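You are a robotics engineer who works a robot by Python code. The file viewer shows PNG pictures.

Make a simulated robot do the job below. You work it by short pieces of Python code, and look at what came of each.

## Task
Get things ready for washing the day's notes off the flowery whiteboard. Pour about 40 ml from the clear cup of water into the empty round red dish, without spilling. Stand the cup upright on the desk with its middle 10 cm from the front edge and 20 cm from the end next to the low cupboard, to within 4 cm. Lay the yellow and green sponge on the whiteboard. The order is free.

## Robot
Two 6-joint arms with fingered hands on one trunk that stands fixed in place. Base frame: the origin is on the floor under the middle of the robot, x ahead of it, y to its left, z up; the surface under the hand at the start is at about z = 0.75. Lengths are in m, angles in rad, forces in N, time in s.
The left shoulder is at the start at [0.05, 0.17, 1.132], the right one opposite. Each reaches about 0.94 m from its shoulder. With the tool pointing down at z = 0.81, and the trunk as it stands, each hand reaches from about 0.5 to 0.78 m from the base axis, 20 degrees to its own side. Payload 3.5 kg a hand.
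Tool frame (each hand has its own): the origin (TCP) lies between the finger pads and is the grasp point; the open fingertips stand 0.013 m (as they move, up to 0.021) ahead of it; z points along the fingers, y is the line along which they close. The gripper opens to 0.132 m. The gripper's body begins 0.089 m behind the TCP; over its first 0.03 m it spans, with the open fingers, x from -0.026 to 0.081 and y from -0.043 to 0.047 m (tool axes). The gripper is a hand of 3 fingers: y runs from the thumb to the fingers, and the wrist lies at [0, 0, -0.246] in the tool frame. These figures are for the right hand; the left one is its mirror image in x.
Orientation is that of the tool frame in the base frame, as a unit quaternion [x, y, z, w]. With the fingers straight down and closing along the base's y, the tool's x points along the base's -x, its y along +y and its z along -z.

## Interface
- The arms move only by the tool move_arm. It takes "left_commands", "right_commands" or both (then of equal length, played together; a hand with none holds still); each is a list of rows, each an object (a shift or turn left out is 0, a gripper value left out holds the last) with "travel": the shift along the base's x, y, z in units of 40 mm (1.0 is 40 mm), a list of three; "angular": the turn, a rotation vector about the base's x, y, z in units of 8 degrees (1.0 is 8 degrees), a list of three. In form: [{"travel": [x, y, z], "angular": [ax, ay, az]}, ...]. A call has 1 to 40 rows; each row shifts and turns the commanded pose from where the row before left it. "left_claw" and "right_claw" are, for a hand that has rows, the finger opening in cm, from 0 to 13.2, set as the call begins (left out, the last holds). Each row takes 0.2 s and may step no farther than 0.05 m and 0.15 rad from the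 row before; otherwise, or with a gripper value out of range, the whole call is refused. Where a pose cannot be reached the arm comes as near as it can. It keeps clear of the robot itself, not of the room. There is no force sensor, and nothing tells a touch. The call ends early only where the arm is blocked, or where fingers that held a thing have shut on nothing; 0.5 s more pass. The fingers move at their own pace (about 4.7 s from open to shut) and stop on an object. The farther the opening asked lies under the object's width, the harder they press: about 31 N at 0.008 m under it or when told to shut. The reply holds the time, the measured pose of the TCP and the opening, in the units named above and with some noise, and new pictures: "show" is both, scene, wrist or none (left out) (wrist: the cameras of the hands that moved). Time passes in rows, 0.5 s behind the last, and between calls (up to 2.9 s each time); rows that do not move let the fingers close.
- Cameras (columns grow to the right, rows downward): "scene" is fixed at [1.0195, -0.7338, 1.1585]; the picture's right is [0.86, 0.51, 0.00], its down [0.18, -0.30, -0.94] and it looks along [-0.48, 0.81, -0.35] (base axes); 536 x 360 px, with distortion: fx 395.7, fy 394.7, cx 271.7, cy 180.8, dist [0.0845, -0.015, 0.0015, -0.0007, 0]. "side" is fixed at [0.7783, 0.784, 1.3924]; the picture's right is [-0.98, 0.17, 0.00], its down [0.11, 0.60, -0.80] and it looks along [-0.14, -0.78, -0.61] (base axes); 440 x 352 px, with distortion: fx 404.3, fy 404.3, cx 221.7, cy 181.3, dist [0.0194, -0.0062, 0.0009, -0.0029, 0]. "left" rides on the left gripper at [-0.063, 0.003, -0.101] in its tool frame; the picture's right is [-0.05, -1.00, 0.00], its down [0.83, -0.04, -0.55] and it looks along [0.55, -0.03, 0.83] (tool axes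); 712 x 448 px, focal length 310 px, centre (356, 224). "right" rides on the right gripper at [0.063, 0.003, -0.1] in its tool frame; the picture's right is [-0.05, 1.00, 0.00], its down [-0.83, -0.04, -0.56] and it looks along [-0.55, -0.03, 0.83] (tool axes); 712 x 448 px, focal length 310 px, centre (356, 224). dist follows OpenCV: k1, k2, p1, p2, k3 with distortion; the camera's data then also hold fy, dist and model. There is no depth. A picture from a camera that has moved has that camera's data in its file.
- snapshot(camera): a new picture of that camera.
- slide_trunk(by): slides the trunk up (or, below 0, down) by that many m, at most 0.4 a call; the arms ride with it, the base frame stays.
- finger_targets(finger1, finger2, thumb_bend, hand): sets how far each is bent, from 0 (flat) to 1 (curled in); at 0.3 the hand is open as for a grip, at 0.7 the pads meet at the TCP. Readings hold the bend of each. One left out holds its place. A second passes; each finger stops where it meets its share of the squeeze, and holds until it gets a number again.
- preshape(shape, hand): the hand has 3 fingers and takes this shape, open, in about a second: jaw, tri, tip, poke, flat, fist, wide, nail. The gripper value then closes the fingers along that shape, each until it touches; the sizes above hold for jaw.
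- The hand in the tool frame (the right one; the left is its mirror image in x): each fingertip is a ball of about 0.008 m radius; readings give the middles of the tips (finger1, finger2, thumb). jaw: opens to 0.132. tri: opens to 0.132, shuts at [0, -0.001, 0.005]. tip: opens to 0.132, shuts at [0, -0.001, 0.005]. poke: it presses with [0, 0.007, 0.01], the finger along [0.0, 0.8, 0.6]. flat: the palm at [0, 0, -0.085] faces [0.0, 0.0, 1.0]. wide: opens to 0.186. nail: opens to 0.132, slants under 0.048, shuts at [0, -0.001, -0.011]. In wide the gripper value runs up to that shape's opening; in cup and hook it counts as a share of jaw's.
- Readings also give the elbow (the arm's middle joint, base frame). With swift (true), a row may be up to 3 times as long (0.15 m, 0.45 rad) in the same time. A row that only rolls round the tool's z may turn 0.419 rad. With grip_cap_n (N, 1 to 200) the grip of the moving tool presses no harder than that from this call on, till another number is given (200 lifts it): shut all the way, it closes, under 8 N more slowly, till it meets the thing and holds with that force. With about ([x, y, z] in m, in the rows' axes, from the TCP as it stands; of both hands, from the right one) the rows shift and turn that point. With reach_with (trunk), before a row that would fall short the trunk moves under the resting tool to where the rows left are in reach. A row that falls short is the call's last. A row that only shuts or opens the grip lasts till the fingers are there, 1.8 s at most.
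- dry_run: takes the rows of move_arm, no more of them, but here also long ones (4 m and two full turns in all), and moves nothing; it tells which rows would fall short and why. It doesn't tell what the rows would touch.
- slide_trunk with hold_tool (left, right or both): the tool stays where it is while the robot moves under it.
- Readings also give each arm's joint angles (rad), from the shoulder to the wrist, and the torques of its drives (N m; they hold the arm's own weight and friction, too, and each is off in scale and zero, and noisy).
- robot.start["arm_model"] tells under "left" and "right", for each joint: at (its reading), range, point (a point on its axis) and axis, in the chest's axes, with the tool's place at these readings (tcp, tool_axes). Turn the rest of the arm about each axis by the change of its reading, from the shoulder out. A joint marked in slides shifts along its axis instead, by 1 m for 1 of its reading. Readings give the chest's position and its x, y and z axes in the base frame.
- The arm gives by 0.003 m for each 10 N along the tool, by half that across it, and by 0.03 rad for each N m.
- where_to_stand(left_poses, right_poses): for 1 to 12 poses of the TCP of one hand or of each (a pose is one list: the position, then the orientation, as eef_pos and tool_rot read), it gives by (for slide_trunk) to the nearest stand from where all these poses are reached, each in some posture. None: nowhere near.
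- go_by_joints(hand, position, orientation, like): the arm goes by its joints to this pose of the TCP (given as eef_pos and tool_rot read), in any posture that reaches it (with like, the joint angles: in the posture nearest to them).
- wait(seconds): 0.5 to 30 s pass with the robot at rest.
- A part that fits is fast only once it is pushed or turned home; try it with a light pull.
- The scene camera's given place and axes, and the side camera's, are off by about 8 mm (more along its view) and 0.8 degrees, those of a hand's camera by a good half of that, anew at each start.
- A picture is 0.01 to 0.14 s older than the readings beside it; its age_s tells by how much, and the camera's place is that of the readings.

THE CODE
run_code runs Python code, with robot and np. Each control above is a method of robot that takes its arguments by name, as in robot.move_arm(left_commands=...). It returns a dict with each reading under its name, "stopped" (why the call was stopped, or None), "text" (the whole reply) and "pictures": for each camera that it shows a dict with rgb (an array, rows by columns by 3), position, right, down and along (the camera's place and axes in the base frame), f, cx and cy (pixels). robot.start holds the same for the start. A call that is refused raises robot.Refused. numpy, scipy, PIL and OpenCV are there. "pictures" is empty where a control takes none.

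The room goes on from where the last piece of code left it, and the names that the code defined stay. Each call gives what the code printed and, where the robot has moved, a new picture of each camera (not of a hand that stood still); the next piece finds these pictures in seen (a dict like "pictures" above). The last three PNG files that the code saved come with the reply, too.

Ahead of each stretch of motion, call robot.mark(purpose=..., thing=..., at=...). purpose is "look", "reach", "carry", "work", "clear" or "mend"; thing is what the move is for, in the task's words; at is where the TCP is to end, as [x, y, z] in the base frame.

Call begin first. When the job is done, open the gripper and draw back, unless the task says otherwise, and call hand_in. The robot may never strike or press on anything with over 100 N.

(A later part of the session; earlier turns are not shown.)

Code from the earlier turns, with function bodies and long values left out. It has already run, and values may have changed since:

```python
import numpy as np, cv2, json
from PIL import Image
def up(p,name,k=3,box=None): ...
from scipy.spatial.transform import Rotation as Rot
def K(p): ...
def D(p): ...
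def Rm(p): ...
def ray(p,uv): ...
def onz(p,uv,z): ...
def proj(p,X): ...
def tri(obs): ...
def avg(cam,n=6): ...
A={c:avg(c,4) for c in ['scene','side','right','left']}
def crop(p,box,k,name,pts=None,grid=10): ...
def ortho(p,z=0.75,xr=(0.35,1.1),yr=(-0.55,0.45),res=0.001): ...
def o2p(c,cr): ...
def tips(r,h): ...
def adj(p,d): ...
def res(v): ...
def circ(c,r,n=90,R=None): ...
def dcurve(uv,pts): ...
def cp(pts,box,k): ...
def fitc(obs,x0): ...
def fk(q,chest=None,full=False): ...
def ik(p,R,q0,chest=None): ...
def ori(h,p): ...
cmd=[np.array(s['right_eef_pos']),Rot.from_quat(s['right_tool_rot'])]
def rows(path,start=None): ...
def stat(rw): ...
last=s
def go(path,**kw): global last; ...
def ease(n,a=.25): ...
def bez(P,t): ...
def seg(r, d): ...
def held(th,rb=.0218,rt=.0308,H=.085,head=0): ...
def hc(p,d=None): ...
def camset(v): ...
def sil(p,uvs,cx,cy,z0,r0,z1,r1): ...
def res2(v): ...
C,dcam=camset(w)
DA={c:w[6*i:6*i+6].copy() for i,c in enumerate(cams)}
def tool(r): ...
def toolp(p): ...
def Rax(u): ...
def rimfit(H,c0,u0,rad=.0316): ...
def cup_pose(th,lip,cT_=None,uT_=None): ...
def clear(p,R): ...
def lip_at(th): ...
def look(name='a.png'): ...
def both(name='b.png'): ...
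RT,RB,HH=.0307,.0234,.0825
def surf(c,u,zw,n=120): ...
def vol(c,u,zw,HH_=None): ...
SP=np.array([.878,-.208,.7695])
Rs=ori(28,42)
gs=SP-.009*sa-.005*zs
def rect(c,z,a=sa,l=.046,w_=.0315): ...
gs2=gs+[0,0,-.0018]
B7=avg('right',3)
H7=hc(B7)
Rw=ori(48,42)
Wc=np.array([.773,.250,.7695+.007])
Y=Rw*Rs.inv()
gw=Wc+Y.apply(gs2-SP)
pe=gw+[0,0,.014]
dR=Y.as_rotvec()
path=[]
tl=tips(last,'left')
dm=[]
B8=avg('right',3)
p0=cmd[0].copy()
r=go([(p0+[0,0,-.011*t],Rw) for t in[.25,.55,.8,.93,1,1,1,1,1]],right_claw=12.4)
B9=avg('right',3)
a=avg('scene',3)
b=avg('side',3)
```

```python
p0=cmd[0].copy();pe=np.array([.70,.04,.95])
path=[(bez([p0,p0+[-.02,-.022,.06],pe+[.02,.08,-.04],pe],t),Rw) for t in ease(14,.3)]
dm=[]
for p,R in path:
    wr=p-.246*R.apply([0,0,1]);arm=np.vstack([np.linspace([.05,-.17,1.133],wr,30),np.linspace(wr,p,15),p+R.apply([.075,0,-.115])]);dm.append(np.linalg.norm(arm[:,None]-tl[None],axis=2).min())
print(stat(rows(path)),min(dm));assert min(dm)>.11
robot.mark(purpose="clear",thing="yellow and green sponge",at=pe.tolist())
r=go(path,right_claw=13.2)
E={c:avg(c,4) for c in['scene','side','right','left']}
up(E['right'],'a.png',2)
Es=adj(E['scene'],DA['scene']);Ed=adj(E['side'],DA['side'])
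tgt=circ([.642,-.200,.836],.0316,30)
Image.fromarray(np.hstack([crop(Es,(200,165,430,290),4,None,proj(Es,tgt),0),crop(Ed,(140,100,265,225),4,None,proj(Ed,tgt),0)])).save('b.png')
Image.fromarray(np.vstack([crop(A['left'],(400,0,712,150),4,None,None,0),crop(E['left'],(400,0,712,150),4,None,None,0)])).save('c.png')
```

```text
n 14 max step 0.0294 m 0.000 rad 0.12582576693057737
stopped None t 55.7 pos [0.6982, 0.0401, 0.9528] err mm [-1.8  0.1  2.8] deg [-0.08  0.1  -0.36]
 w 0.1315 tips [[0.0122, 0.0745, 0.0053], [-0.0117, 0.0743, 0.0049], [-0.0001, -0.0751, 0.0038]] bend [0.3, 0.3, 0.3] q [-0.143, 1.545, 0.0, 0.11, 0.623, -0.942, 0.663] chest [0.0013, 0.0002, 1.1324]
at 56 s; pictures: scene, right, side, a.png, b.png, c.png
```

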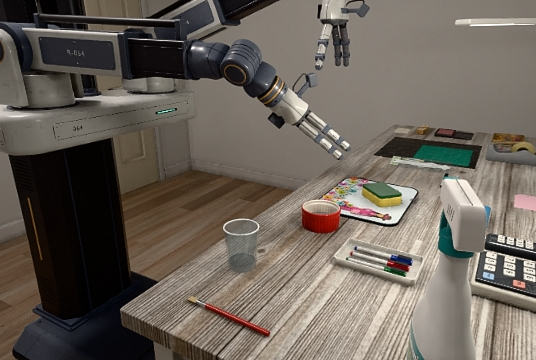

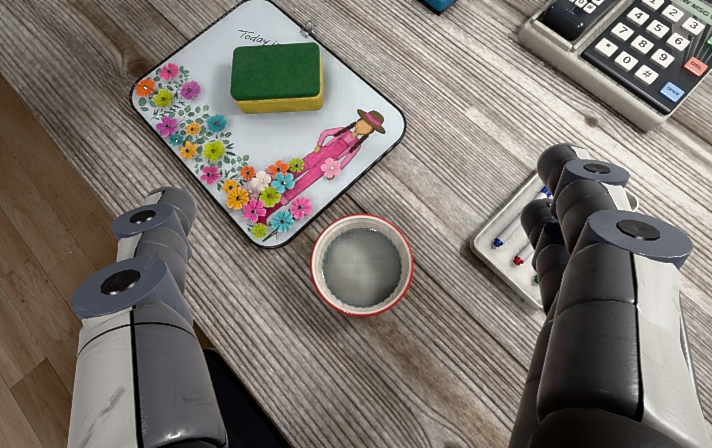

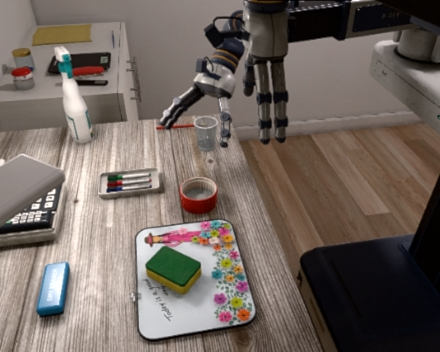

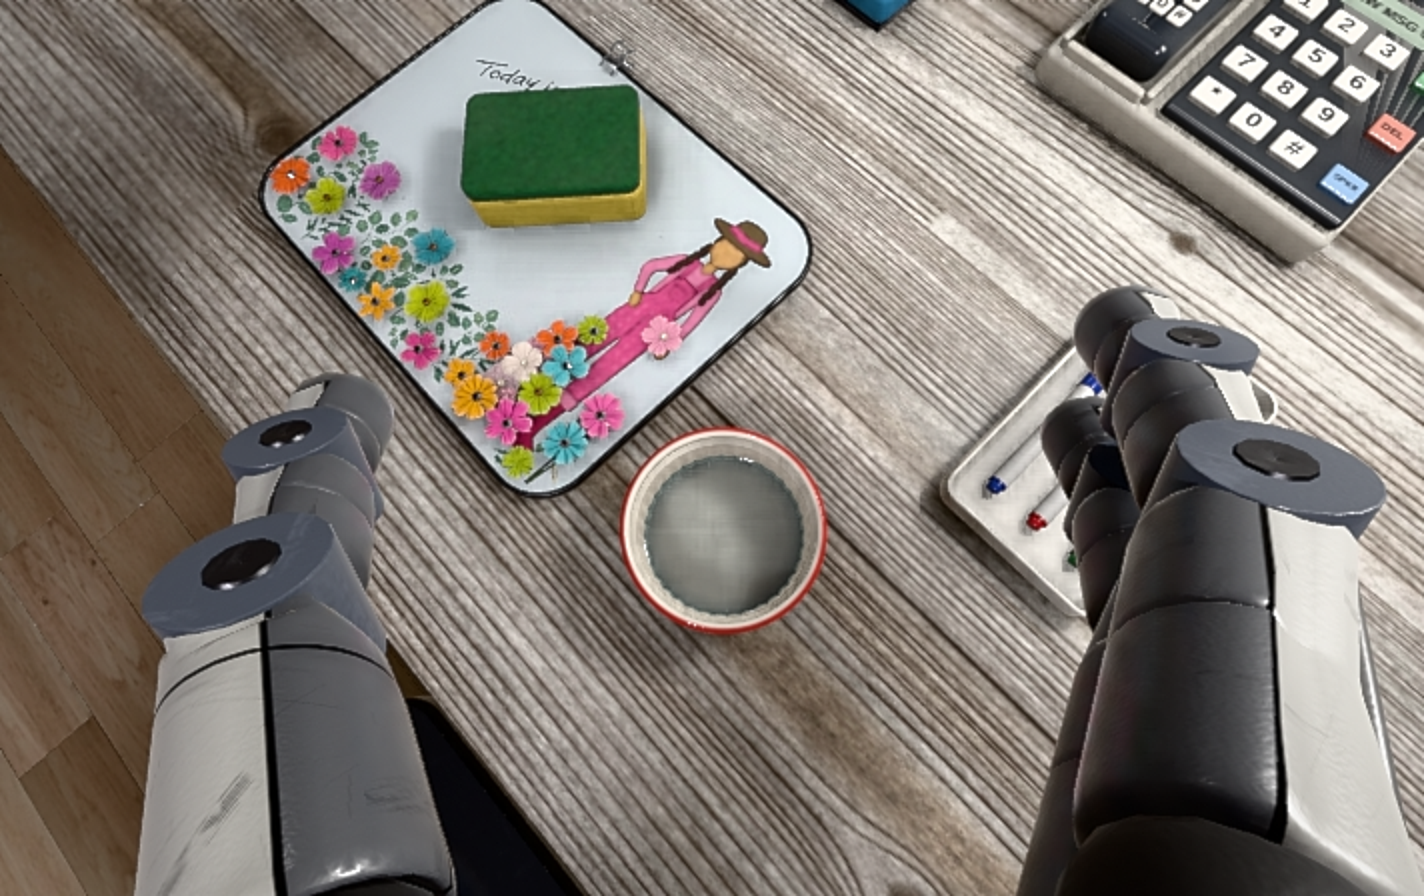

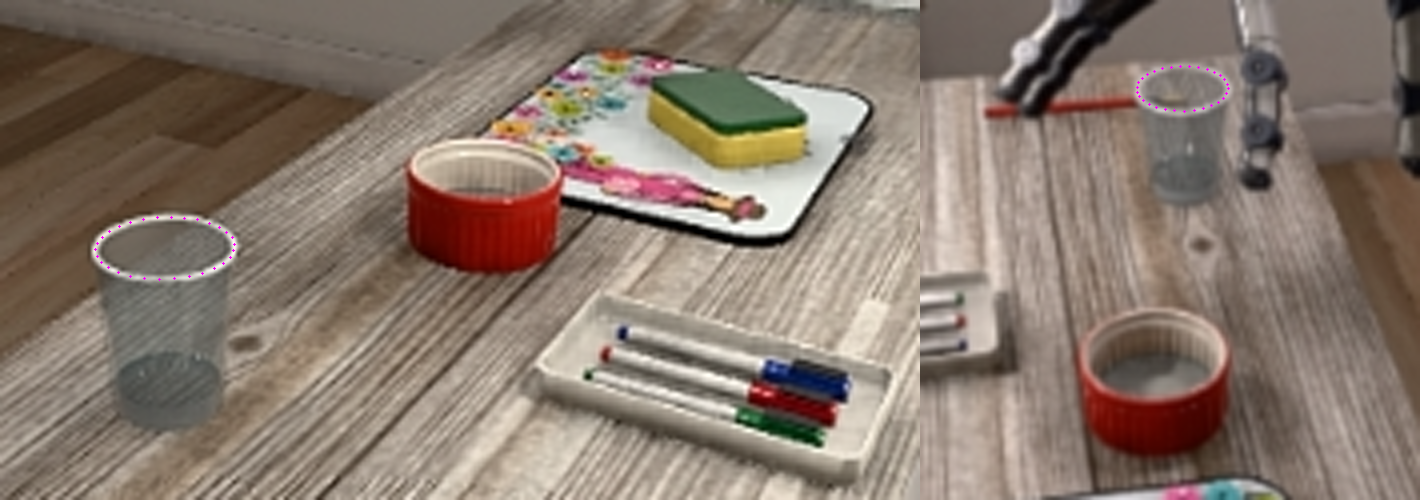

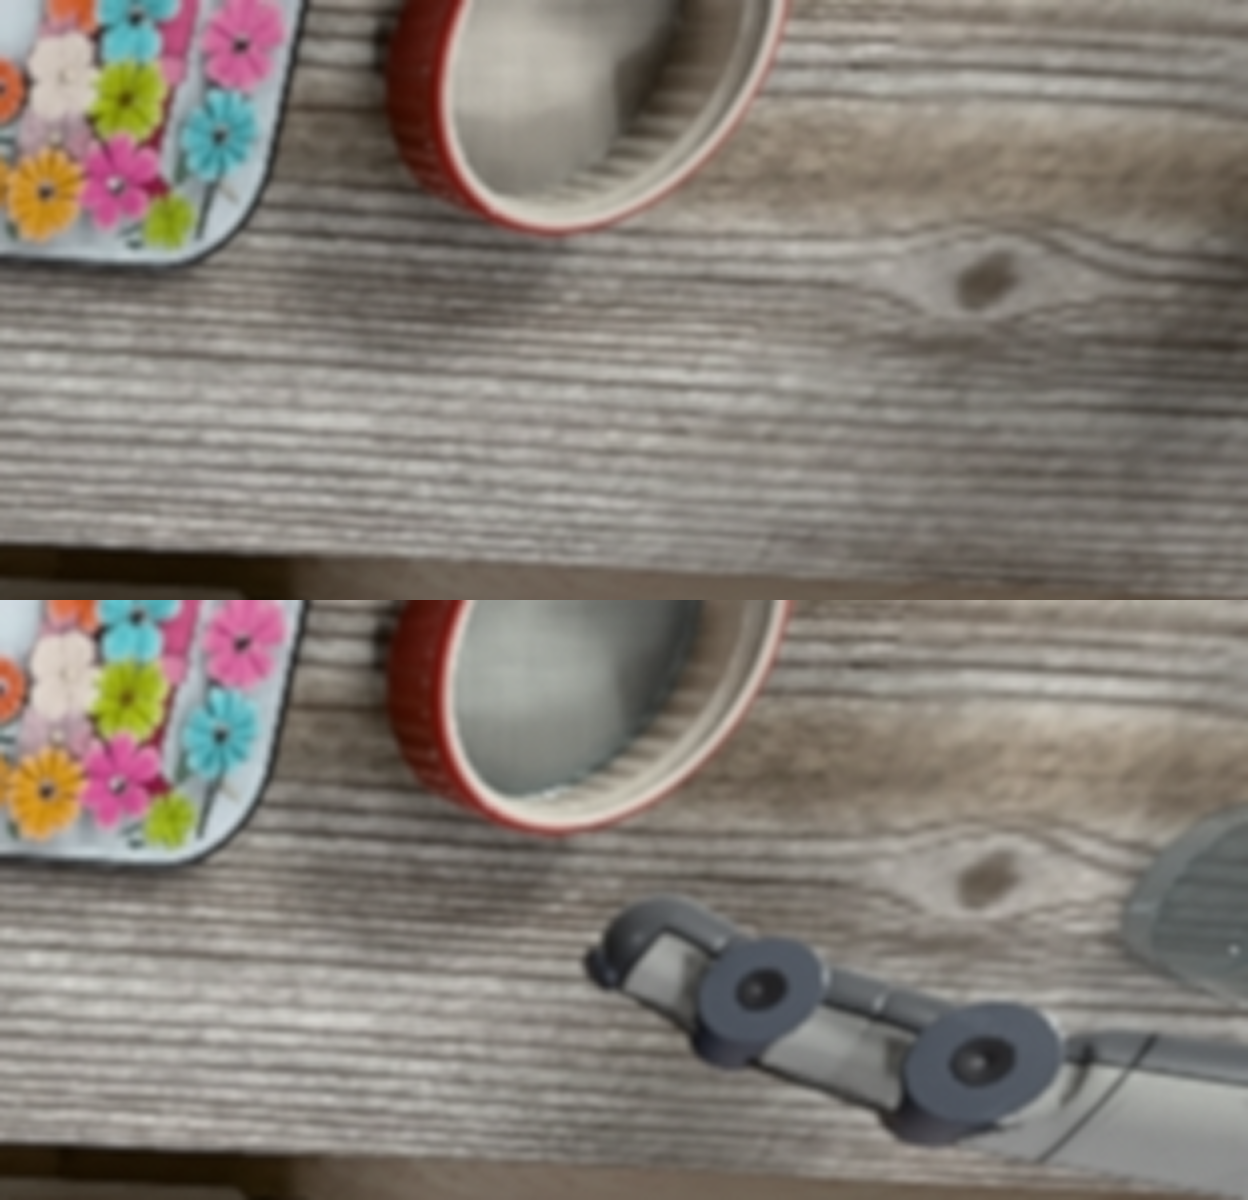

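```python
ims=[]
for p_,cc,zs_,box in((C['scene'],(.704,-.2142),[.7857],(243,222,289,292)),(Es,(.6415,-.1997),[.7675],(218,210,264,280))):
    pts=np.vstack([proj(p_,circ([*cc,.8362],.0316,24))]+[proj(p_,circ([*cc,z],RT+(RB-RT)*(.8365-z)/HH,24)) for z in zs_])
    ims.append(crop(p_,box,16,None,pts,5))
Image.fromarray(np.hstack(ims)).save('a.png')
for z in(.7857,.769,.7675,.766): print(z,vol(np.array([0,0,.8365]),np.array([0,0,1.]),z))
```

```text
0.7857 61.46333251380915
0.769 27.402481871511828
0.7675 24.250419569548917
0.766 21.522899901369975
at 56 s; pictures: a.png
```

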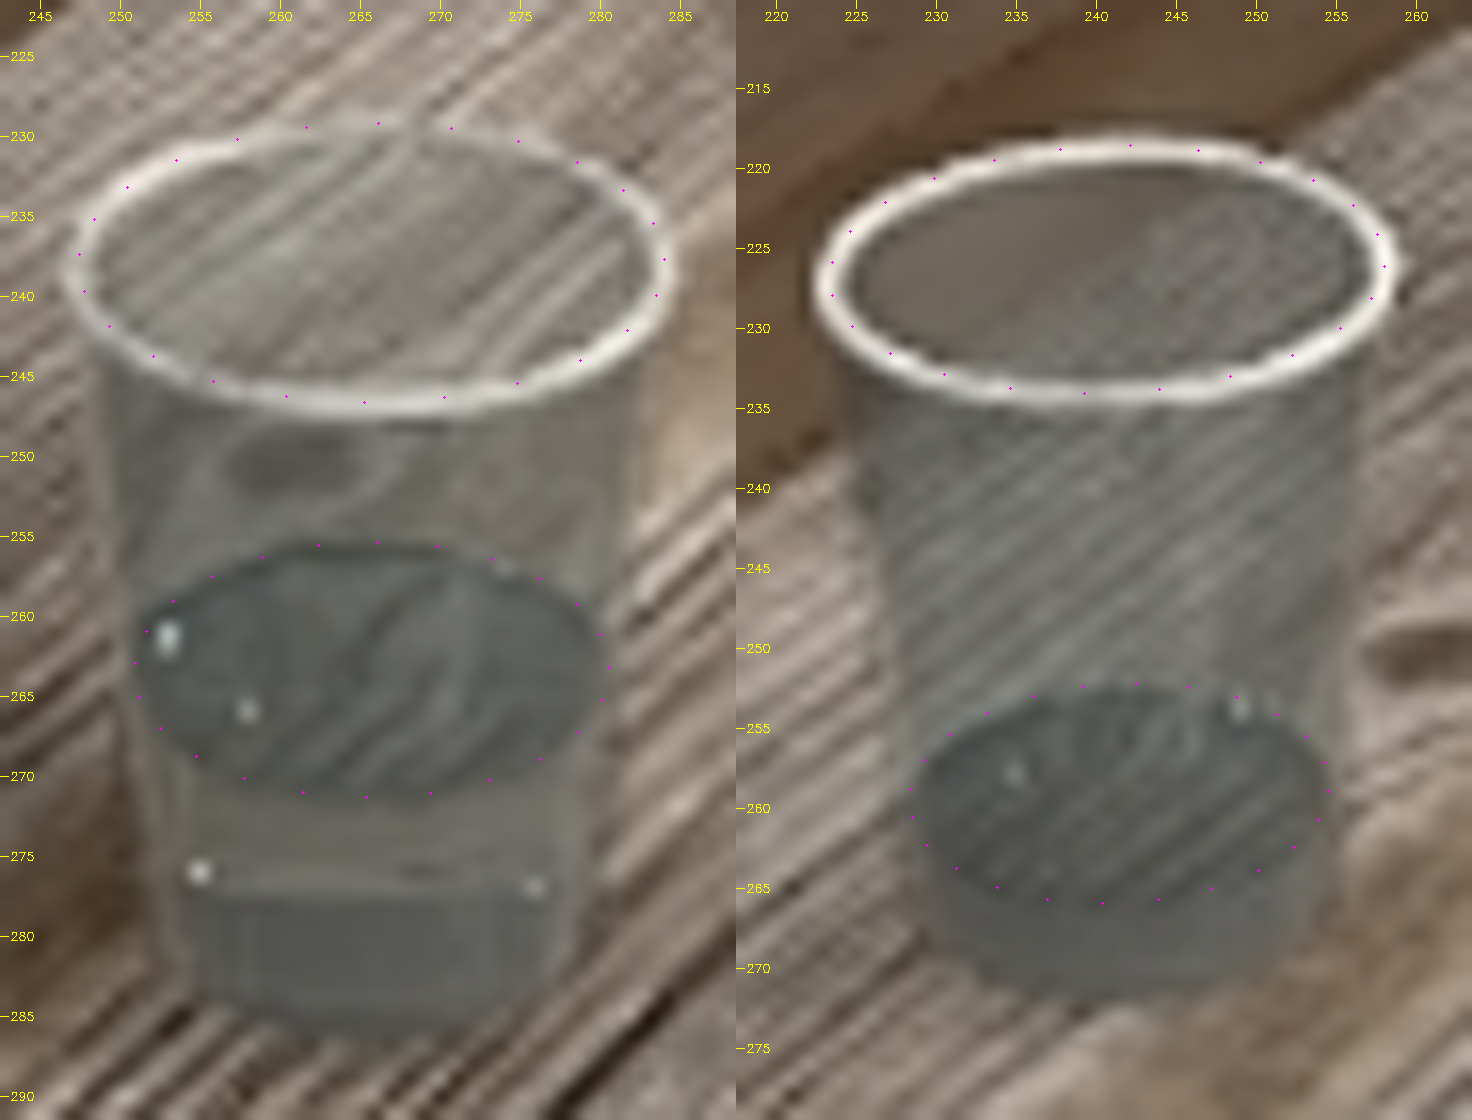

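Request:
hand_in()

```text
Handed in.
```

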